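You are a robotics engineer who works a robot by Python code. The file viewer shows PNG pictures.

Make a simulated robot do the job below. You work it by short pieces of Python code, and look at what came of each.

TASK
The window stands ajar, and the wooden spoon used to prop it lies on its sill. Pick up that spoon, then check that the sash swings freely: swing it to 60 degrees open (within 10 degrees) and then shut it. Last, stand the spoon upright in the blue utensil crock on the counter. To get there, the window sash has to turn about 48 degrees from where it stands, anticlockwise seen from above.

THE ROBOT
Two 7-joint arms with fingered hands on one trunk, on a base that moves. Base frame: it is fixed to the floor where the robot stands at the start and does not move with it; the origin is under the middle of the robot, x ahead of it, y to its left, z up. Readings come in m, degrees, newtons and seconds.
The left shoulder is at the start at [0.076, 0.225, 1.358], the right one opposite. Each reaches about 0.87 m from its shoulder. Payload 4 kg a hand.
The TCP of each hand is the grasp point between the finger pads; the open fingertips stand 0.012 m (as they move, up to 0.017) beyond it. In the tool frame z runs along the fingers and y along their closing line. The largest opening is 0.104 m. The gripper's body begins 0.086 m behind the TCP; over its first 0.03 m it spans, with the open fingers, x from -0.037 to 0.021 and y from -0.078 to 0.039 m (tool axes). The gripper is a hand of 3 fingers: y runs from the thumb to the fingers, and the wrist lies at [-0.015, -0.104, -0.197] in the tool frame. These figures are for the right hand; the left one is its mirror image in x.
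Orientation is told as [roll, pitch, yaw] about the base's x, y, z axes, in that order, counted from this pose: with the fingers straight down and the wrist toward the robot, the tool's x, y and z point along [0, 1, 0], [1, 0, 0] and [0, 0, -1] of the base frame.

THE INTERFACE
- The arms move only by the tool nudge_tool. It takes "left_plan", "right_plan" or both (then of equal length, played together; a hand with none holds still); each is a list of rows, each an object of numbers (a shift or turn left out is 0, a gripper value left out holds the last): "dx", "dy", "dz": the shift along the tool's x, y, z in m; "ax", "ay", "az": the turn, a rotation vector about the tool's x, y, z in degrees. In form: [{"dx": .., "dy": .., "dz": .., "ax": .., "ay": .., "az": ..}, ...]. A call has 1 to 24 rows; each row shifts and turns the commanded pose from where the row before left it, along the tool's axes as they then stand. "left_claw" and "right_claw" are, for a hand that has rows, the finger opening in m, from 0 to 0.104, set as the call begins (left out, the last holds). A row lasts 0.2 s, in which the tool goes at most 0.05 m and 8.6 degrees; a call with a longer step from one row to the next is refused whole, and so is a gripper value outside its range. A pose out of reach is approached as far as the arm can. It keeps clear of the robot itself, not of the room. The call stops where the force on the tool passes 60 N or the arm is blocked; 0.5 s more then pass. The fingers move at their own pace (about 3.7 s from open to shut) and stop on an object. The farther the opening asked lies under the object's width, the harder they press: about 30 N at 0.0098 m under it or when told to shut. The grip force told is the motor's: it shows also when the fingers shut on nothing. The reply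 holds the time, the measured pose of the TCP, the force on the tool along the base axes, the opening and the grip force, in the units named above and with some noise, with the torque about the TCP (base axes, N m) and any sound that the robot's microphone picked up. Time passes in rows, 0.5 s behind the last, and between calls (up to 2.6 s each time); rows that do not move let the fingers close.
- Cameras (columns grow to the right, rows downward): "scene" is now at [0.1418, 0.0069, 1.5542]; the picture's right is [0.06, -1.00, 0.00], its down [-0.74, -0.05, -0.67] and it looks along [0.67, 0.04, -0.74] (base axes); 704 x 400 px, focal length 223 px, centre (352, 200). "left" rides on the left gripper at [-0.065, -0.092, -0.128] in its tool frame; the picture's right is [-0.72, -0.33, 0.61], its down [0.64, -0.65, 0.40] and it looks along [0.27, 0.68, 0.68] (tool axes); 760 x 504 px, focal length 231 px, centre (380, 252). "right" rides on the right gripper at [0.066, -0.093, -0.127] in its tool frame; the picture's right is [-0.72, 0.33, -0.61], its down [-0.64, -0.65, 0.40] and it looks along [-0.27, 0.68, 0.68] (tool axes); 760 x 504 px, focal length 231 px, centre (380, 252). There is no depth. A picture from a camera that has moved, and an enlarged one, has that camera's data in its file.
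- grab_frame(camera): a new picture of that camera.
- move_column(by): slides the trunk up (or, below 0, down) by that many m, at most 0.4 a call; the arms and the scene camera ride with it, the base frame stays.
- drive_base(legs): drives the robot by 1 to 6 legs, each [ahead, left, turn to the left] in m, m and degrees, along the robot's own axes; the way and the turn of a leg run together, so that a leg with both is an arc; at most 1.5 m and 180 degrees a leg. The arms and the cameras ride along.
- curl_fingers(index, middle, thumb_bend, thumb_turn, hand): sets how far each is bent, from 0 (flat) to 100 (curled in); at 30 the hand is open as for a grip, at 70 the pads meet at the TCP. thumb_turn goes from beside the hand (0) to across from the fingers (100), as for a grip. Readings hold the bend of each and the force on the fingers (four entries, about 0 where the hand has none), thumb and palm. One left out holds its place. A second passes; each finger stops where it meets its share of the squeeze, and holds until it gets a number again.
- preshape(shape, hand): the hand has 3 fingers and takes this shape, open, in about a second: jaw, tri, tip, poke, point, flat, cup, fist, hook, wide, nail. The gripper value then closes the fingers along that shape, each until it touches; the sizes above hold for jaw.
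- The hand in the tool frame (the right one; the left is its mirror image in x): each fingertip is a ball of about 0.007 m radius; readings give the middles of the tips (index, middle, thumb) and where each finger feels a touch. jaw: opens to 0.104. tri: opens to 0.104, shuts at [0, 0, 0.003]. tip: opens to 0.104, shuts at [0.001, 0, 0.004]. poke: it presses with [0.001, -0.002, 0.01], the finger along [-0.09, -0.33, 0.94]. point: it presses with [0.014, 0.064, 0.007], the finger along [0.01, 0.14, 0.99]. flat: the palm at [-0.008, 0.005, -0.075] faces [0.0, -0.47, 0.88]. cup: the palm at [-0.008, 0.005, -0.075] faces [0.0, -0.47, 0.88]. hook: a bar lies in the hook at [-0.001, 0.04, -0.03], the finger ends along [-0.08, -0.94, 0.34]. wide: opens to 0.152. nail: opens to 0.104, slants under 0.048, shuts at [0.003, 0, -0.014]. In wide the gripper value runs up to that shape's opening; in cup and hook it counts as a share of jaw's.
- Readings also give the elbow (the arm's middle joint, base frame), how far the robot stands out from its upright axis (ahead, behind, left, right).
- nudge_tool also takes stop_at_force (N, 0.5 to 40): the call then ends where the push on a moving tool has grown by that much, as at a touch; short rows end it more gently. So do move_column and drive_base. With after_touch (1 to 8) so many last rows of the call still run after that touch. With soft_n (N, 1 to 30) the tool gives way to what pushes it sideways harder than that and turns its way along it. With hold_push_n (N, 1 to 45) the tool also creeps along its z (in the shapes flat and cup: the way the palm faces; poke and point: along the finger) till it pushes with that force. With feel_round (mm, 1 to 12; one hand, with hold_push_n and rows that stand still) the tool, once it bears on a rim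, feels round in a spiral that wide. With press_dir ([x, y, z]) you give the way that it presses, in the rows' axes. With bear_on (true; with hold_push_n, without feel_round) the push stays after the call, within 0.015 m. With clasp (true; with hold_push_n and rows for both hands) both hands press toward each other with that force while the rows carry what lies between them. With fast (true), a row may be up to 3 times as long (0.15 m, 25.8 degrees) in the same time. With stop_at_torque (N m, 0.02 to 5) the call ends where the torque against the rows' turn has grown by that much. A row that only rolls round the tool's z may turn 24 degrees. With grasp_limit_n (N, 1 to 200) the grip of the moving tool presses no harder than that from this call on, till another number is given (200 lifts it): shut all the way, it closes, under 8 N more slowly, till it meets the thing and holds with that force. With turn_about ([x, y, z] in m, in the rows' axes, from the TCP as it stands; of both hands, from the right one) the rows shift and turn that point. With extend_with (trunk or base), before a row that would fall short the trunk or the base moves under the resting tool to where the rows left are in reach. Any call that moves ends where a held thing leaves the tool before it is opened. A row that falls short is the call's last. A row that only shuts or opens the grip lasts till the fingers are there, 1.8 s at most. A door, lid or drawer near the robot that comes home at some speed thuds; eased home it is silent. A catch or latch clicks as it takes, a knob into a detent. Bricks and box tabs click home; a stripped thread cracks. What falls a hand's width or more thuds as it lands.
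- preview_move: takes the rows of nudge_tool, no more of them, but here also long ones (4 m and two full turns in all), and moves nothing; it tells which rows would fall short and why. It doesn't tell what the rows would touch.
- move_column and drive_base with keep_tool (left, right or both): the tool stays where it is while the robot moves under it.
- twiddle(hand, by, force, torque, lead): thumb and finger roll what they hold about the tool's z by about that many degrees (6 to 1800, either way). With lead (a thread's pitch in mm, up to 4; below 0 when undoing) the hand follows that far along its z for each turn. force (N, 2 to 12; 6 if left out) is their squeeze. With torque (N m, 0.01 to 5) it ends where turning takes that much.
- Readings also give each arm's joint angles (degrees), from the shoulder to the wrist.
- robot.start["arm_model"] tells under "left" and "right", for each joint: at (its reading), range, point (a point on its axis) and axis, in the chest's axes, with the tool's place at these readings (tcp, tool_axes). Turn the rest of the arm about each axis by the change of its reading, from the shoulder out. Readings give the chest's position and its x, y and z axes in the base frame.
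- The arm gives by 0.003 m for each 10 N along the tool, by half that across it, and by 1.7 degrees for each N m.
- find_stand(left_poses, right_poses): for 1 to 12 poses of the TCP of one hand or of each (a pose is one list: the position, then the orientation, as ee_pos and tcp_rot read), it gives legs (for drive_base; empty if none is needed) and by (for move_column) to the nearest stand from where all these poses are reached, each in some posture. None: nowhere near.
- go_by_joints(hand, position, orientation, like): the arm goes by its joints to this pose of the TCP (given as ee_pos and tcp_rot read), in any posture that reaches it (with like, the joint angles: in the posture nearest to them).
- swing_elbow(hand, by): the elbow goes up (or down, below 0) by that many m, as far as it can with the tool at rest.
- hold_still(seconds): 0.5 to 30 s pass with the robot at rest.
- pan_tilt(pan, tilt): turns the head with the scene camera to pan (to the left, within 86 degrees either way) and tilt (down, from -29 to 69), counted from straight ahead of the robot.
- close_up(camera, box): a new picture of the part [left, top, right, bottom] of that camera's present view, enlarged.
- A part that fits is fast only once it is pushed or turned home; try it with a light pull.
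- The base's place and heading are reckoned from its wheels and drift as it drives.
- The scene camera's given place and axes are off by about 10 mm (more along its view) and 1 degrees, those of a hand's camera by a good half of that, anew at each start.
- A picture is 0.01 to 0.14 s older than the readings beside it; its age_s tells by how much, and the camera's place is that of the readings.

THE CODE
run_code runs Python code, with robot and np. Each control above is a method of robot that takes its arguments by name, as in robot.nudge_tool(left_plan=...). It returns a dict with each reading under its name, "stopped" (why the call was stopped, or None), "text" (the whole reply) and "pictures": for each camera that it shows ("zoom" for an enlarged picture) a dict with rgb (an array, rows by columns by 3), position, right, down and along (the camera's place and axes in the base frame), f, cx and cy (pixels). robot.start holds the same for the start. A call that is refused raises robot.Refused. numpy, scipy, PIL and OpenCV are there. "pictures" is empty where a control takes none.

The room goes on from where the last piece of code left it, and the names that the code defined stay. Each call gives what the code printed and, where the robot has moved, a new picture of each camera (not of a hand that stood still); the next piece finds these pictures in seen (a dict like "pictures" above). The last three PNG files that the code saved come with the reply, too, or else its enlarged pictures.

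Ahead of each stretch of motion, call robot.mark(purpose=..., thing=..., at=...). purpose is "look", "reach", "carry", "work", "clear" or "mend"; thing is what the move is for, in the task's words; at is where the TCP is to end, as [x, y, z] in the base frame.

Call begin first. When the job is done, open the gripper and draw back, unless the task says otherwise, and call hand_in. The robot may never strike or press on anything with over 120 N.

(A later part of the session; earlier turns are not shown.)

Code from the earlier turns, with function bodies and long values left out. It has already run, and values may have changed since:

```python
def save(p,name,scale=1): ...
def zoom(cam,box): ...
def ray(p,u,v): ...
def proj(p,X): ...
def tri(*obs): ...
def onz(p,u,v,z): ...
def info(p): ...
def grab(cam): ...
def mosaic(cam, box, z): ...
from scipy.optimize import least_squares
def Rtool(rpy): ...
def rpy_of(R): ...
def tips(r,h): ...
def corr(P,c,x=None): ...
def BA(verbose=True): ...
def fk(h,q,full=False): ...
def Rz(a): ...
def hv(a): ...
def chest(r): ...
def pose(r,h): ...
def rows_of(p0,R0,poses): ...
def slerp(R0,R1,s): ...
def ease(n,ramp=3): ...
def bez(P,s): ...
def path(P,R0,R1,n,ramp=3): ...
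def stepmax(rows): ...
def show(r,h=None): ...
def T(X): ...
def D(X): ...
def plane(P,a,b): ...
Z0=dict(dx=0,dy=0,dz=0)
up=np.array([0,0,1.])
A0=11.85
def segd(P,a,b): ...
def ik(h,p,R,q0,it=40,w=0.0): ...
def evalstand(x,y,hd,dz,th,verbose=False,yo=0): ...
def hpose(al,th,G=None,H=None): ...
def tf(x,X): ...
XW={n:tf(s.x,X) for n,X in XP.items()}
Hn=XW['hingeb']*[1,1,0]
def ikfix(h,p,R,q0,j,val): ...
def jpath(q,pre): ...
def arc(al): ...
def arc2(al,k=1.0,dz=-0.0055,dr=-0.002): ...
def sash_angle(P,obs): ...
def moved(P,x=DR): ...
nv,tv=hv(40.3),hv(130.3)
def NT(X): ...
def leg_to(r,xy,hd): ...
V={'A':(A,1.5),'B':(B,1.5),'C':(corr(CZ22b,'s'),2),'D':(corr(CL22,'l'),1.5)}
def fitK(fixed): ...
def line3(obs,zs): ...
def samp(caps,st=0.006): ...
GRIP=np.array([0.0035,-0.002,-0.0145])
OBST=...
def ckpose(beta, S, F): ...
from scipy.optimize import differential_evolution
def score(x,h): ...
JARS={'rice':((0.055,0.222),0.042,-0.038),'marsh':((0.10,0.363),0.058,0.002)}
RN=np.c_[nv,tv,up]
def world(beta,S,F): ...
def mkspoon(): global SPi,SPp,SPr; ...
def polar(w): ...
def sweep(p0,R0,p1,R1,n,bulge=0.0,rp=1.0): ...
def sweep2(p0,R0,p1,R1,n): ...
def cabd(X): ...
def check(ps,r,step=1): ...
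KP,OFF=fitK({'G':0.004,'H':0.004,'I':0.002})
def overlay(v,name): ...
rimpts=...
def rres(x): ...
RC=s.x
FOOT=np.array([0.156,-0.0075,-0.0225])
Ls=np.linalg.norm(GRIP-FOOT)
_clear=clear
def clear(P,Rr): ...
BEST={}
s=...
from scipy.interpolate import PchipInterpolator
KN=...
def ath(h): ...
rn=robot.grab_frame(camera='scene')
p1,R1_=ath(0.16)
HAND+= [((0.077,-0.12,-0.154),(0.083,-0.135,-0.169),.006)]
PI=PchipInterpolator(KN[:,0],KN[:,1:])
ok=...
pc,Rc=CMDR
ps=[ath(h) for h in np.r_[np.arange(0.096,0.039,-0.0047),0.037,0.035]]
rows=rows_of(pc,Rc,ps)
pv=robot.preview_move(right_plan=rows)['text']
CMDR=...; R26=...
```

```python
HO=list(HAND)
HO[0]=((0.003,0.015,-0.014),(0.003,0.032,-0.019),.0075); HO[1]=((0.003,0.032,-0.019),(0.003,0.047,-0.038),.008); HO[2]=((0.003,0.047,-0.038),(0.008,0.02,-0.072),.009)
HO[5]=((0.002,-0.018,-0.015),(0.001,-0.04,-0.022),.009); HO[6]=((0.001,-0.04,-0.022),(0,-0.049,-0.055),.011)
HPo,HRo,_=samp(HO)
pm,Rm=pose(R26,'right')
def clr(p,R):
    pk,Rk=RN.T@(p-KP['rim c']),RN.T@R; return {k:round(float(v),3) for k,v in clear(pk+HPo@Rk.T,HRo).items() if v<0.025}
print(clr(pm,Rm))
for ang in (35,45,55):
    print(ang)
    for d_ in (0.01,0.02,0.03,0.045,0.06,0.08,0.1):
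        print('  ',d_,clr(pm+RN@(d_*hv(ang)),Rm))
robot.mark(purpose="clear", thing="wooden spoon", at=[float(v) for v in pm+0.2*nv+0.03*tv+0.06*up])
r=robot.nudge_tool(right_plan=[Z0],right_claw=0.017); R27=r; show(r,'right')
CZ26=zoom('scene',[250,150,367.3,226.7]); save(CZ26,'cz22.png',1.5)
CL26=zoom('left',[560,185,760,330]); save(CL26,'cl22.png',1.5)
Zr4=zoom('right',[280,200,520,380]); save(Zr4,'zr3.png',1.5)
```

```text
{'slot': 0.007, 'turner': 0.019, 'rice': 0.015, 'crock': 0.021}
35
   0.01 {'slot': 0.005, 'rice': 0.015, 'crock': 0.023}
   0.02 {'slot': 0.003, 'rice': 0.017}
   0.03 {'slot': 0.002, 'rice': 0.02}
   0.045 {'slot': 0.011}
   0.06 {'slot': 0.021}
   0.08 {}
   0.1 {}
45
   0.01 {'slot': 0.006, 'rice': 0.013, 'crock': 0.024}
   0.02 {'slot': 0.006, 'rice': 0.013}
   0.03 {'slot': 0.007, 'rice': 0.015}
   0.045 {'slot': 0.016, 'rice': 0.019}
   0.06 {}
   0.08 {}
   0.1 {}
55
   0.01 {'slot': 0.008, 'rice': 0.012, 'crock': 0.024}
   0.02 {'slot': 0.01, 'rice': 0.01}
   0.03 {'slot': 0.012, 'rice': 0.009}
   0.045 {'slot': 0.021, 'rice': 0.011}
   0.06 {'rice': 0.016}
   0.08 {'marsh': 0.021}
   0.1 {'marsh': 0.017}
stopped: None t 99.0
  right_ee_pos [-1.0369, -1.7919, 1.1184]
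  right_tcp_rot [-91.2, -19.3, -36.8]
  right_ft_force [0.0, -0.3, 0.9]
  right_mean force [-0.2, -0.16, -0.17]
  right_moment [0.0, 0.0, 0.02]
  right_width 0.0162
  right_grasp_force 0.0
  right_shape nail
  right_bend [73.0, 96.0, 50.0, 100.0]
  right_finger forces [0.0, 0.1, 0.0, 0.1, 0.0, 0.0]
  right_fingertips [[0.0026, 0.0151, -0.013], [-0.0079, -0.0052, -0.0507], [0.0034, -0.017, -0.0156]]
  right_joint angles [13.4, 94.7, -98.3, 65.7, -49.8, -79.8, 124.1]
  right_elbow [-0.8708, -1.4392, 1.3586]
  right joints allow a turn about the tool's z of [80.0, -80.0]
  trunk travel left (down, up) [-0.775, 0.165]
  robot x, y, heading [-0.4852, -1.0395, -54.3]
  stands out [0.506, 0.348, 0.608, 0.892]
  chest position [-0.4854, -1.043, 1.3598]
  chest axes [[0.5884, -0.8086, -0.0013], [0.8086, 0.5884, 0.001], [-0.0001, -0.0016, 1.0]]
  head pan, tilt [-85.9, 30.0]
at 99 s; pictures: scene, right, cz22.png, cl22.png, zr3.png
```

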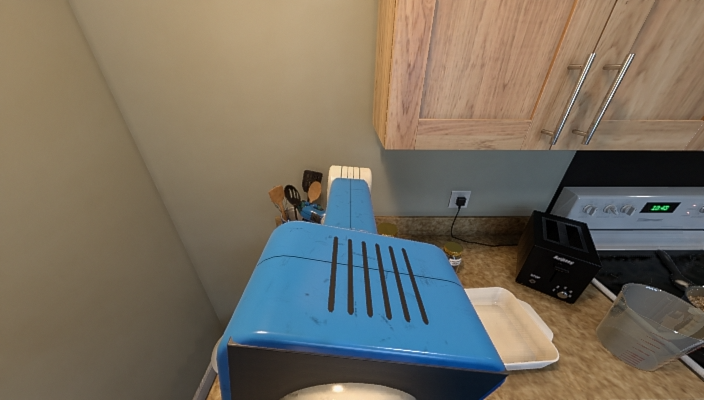

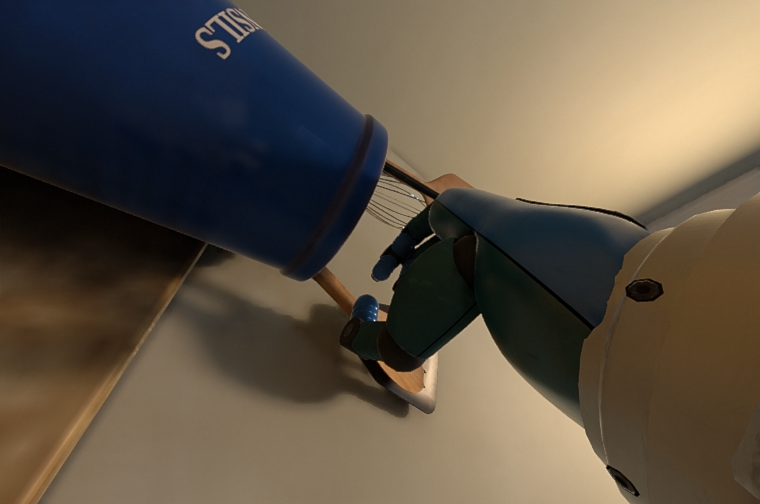

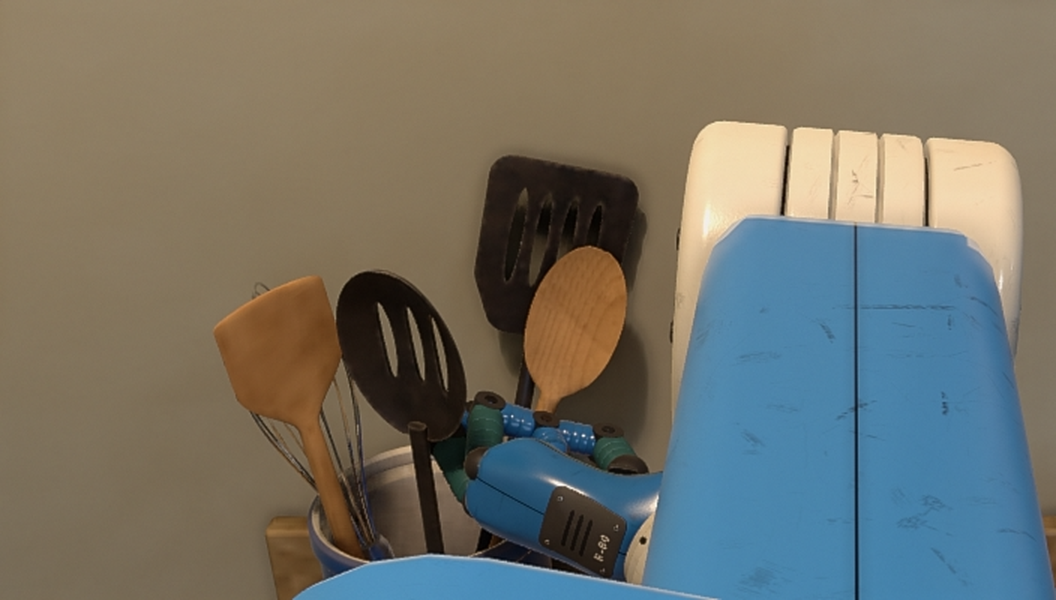

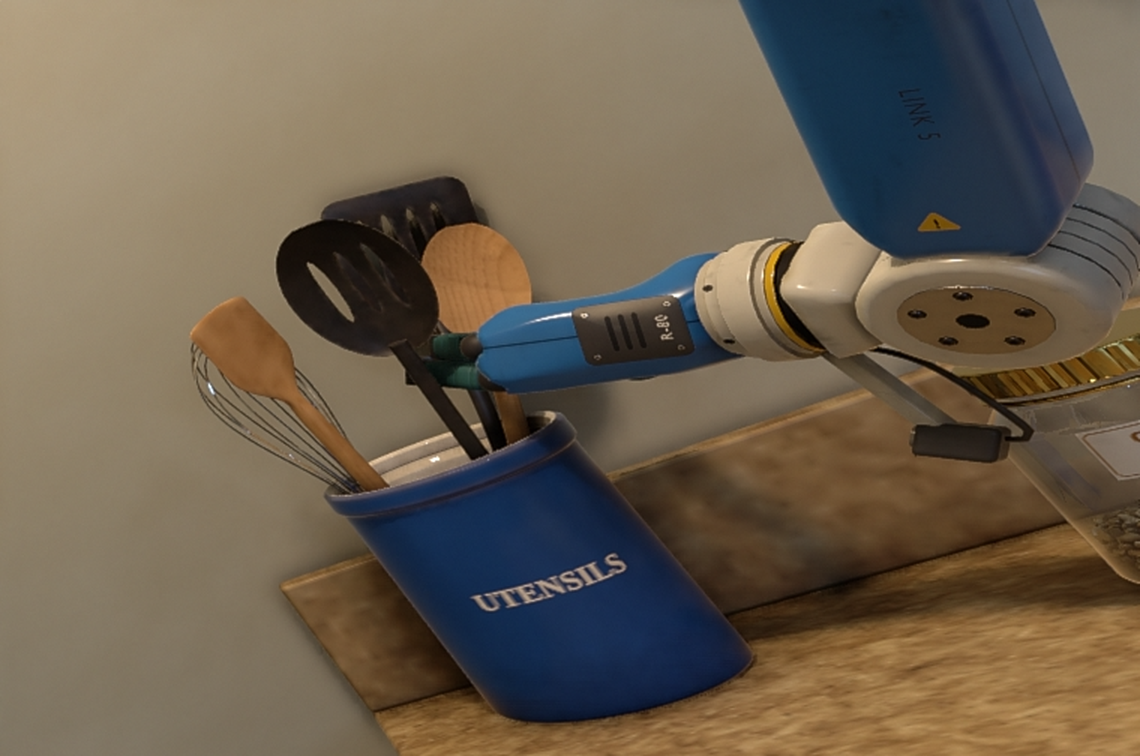

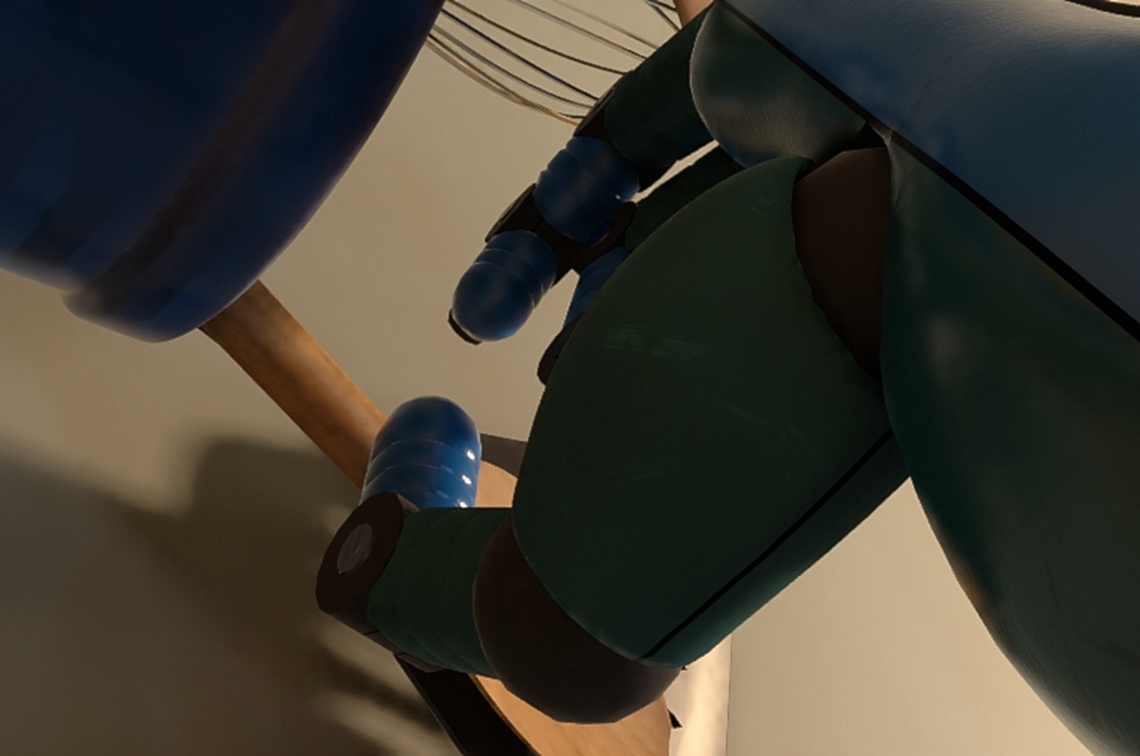

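```python
pm,Rm=pose(R27,'right')
d1=RN@(0.06*hv(54)); e1=pm+RN@np.array([0.095,0.048,0.025])
ps1=path([pm,pm+d1,e1],Rm,Rm,11,ramp=5)
print([min(clr(p,R).values() or [1]) for p,R in ps1])
e2=pm+RN@np.array([0.25,0.0,0.06])
ps2=path([e1,e1+RN@np.array([0.06,0,0.03]),e2],Rm,Rm,9,ramp=3)
pv=robot.preview_move(right_plan=rows_of(pm,Rm,ps1+ps2))['text']; print(pv); check(ps1+ps2,R27,3)
if pv.startswith('every') and min(min(clr(p,R).values() or [1]) for p,R in ps1+ps2)>0.005:
    robot.mark(purpose="clear", thing="wooden spoon", at=[float(v) for v in e2])
    r=robot.nudge_tool(right_plan=rows_of(pm,Rm,ps1)); print(r['stopped'],r['right_ft_force'],r['right_finger forces'])
    if r['stopped'] is None:
        r=robot.nudge_tool(right_plan=rows_of(e1,Rm,ps2),right_claw=0.08); R28=r; print(r['text'])
    CZ28=zoom('scene',[250,150,367.3,226.7]); save(CZ28,'cz22.png',1.5)
    CL28=zoom('left',[560,185,760,330]); save(CL28,'cl22.png',1.5)
    MR28=mosaic('right',[0,0,570,504],2); save(MR28,'mr24.png')
```

```text
[0.007, 0.008, 0.008, 0.009, 0.013, 0.018, 0.025, 1, 1, 1, 1]
every row is in reach
right fingertips at the last pose, as now bent (base frame): [[-0.826, -1.629, 1.18], [-0.821, -1.585, 1.184], [-0.849, -1.609, 1.169]]
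[-1.9482 -0.6939  1.1184] [ 13.  95. -98.  66. -50. -80. 124.] elb [-1.6  -0.53  1.36] cab 0.149 foot [-1.92  -0.733  0.968] 0.009 0.005
[-1.9285 -0.673   1.1203] [ 12.  98. -99.  73. -49. -85. 123.] elb [-1.6  -0.52  1.37] cab 0.14 foot [-1.9   -0.712  0.97 ] 0.014 -0.006
[-1.8858 -0.6514  1.1315] [  10.  103. -100.   86.  -50.  -92.  118.] elb [-1.59 -0.52  1.4 ] cab 0.127 foot [-1.857 -0.691  0.981] 0.031 0.014
[-1.8574 -0.648   1.1423] [  10.  107. -100.   94.  -51.  -95.  115.] elb [-1.59 -0.51  1.42] cab 0.125 foot [-1.829 -0.687  0.992] 0.041 0.04
[-1.8392 -0.6487  1.1505] [  10.  109. -100.  100.  -51.  -96.  112.] elb [-1.59 -0.51  1.44] cab 0.125 foot [-1.811 -0.688  1.   ] 0.048 0.055
[-1.7737 -0.664   1.1697] [  12.  115.  -99.  115.  -53. -101.  102.] elb [-1.58 -0.51  1.47] cab 0.136 foot [-1.745 -0.703  1.02 ] 0.09 0.093
[-1.7067 -0.6925  1.178 ] [  14.  116.  -97.  128.  -54. -105.   90.] elb [-1.58 -0.51  1.47] cab 0.14 foot [-1.678 -0.732  1.028] 0.147 0.144
None [-0.1, -0.6, -0.6] [0.0, 0.0, 0.0, 0.0, 0.1, 0.0]
time_s: 104.4
left_ee_pos: [-0.0729, -1.3267, 1.3021]
left_tcp_rot: [-22.5, -62.4, -103.8]
left_ft_force: [0.0, 0.0, -0.3]
left_moment: [0.01, 0.04, 0.03]
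left_width: 0.0488
left_grasp_force: 0.0
left_shape: jaw
left_bend: [51.0, 51.0, 51.0, 100.0]
left_finger forces: [0.0, 0.0, 0.0, 0.1, 0.1, 0.0]
left_fingertips: [[-0.0065, 0.0308, 0.0042], [0.011, 0.0323, 0.0042], [-0.0001, -0.0325, 0.0031]]
left_joint angles: [20.7, 90.8, -33.0, 120.2, 30.1, 39.2, 64.7]
left_elbow: [0.0341, -0.838, 1.3651]
right_ee_pos: [-0.8446, -1.6295, 1.178]
right_tcp_rot: [-91.3, -19.2, -36.9]
right_ft_force: [0.0, -0.3, 0.7]
right_moment: [0.03, 0.0, 0.03]
right_width: 0.0805
right_grasp_force: 0.0
right_shape: nail
right_bend: [39.0, 93.0, 39.0, 99.0]
right_finger forces: [0.0, 0.0, 0.0, 0.0, 0.1, 0.0]
right_fingertips: [[0.0004, 0.0467, 0.0036], [-0.0086, -0.0026, -0.0469], [-0.0002, -0.048, 0.0028]]
right_joint angles: [10.8, 115.4, -93.5, 129.5, -53.5, -105.5, 89.1]
right_elbow: [-0.8697, -1.4087, 1.4701]
right joints allow a turn about the tool's z of: [10.0, -170.0]
trunk travel left (down, up): [-0.775, 0.165]
robot x, y, heading: [-0.4852, -1.0395, -54.3]
stands out: [0.506, 0.347, 0.609, 0.664]
chest position: [-0.4845, -1.0437, 1.3598]
chest axes: [[0.5883, -0.8086, -0.0013], [0.8086, 0.5883, 0.0004], [0.0005, -0.0012, 1.0]]
head pan, tilt: [-85.9, 30.0]
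at 104 s; pictures: scene, right, cz22.png, cl22.png, mr24.png
```

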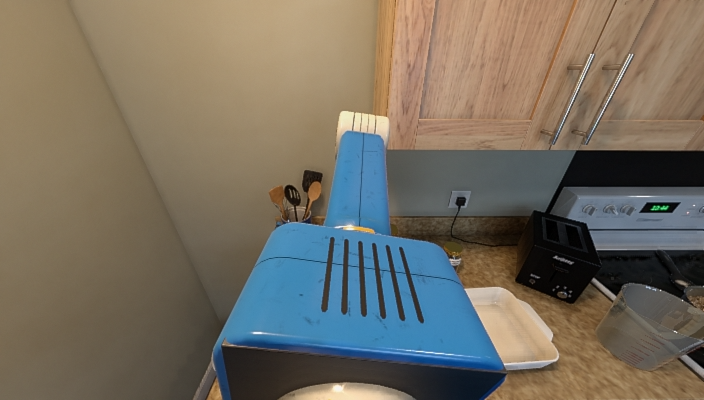

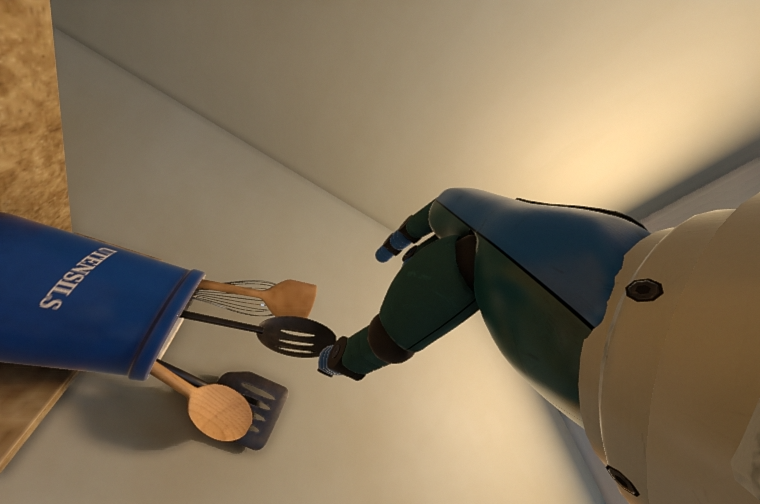

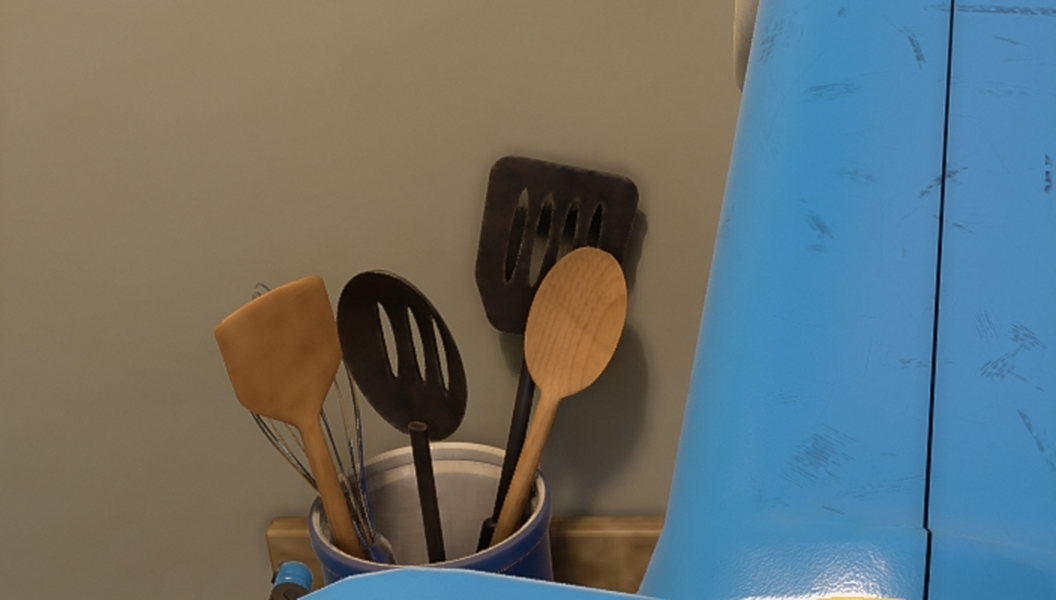

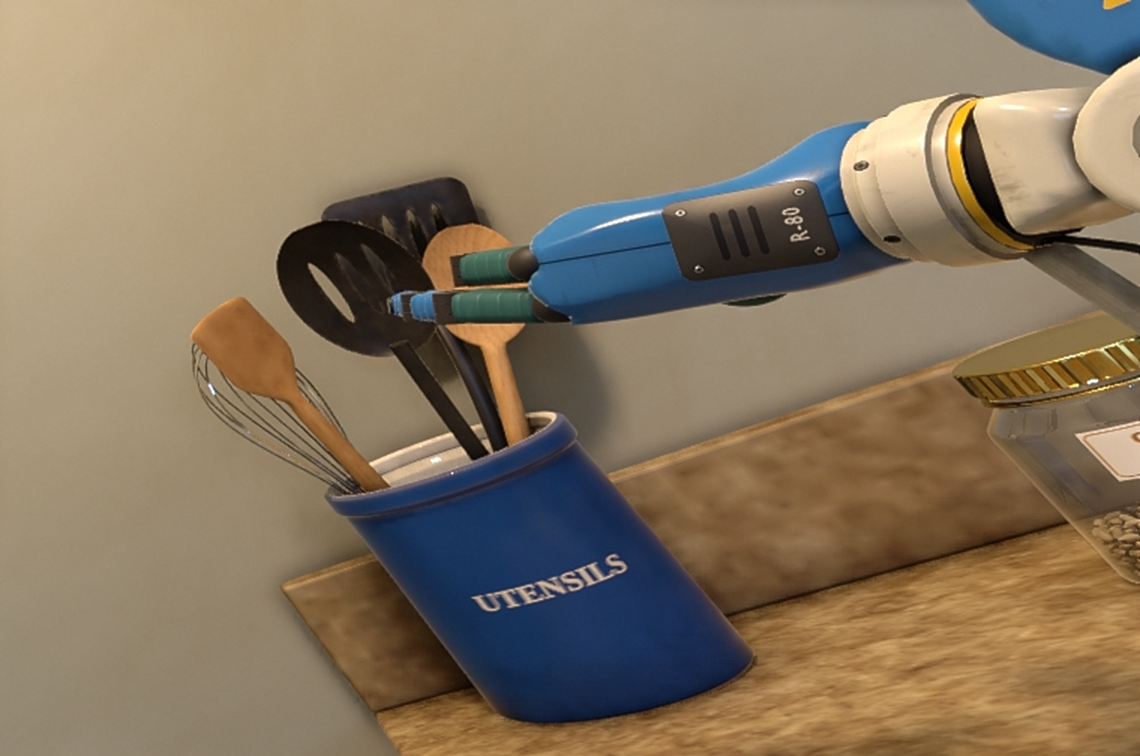

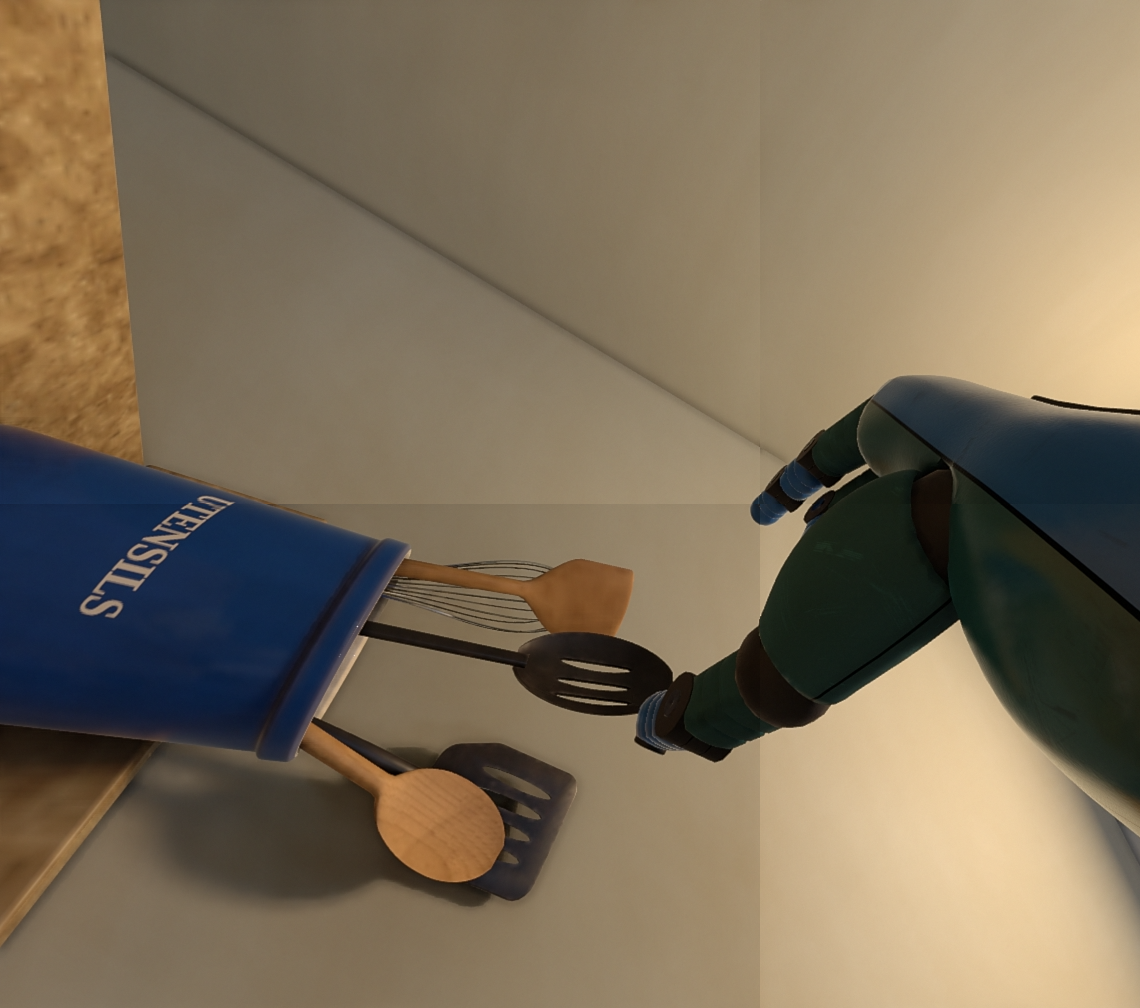

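```python
cs,cl,cr=corr(CZ28,'s'),corr(CL28,'l'),corr(MR28,'r')
Xn,e1_=tri((cs,549/1.5,399/1.5),(cl,494/1.5,346/1.5),(cr,385,787)); Xt,e2_=tri((cs,595/1.5,247/1.5),(cl,460/1.5,225/1.5),(cr,497,860))
u=(Xt-Xn)/np.linalg.norm(Xt-Xn); print(NT(Xn-KP['rim c']),NT(Xt-KP['rim c']),'lean',np.degrees(np.arccos(u[2])),'foot',NT(Xt-0.30*u-KP['rim c']))
robot.mark(purpose="look", thing="window sash", at=[float(v) for v in R28['right_ee_pos']])
r=robot.pan_tilt(pan=86,tilt=12)
S29=grab('scene'); c=proj(corr(S29,'s'),[0.55,0.2,1.25]); print(c)
WZ=zoom('scene',[c[0]-85,c[1]-55,c[0]+85,c[1]+55]); save(WZ,'wz.png',2)
for al in (0,3): print(al,[(n,2*proj(corr(WZ,'s'),Hn+Rz(al-A0)@(XW[n]-Hn))) for n in ('freeb','sashjb','levend')])
```

```text
[-0.0403  0.0564  0.0455] [-0.0601  0.0857  0.1235] lean 24.3622233274325 foot [ 0.0091 -0.0169 -0.1497]
[263.3202 211.8275]
0 [('freeb', array([399.5305, 659.3281])), ('sashjb', array([977.5316, 621.3622])), ('levend', array([517.0185, 222.2249]))]
3 [('freeb', array([386.6502, 672.8899])), ('sashjb', array([977.1651, 622.6305])), ('levend', array([511.4864, 225.898 ]))]
at 107 s; pictures: scene, wz.png
```

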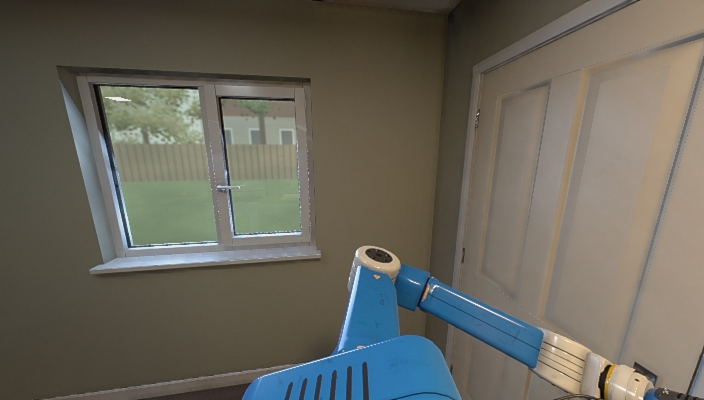

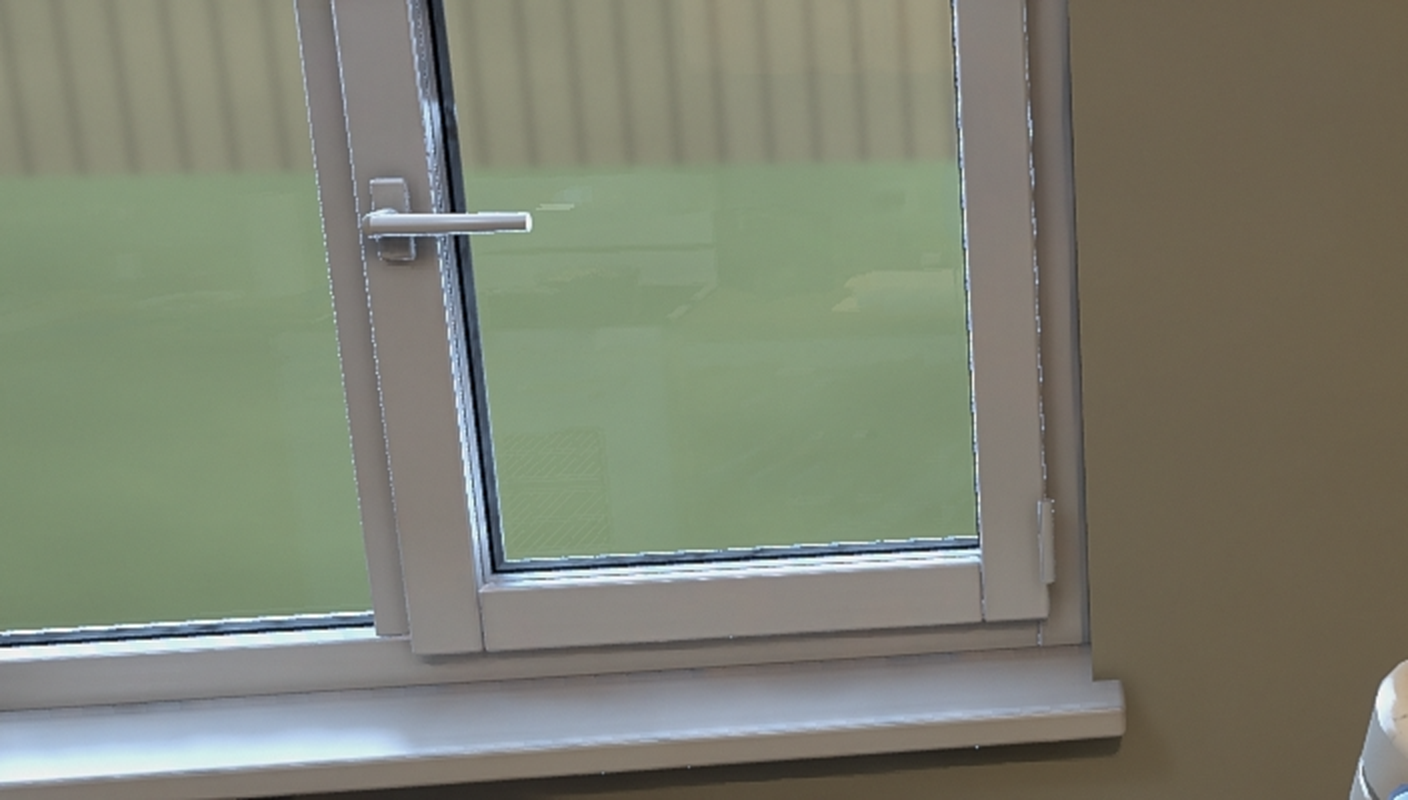

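```python
pl=[plane(cs,(549/1.5,399/1.5),(503/1.5,538/1.5)),plane(cl,(494/1.5,346/1.5),(518/1.5,438/1.5)),plane(cr,(385,787),(310,738)),plane(corr(Zr4,'r'),(238/1.5,312/1.5),(368/1.5,445/1.5))]
Ns=np.array([p[0] for p in pl]); u=np.linalg.svd(Ns)[2][-1]; u*=np.sign(u[2]); print(NT(u),np.degrees(np.arccos(u[2])),Ns@u)
Zf=zoom('right',[60,230,360,470]); save(Zf,'zf.png',1.5)
```

```text
[-0.1922  0.3569  0.9142] 23.911366570232154 [-0.0109  0.0061  0.0057  0.0008]
at 107 s; pictures: zf.png
```

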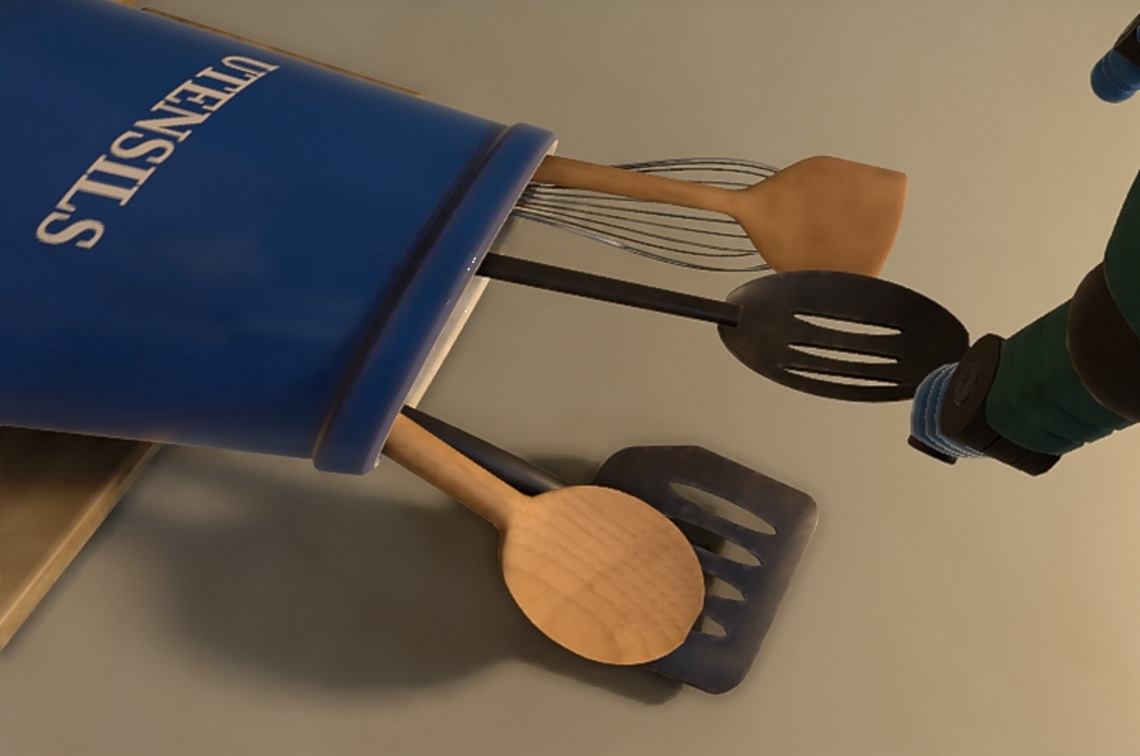

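Request:
hand_in()

```text
Handed in.
```

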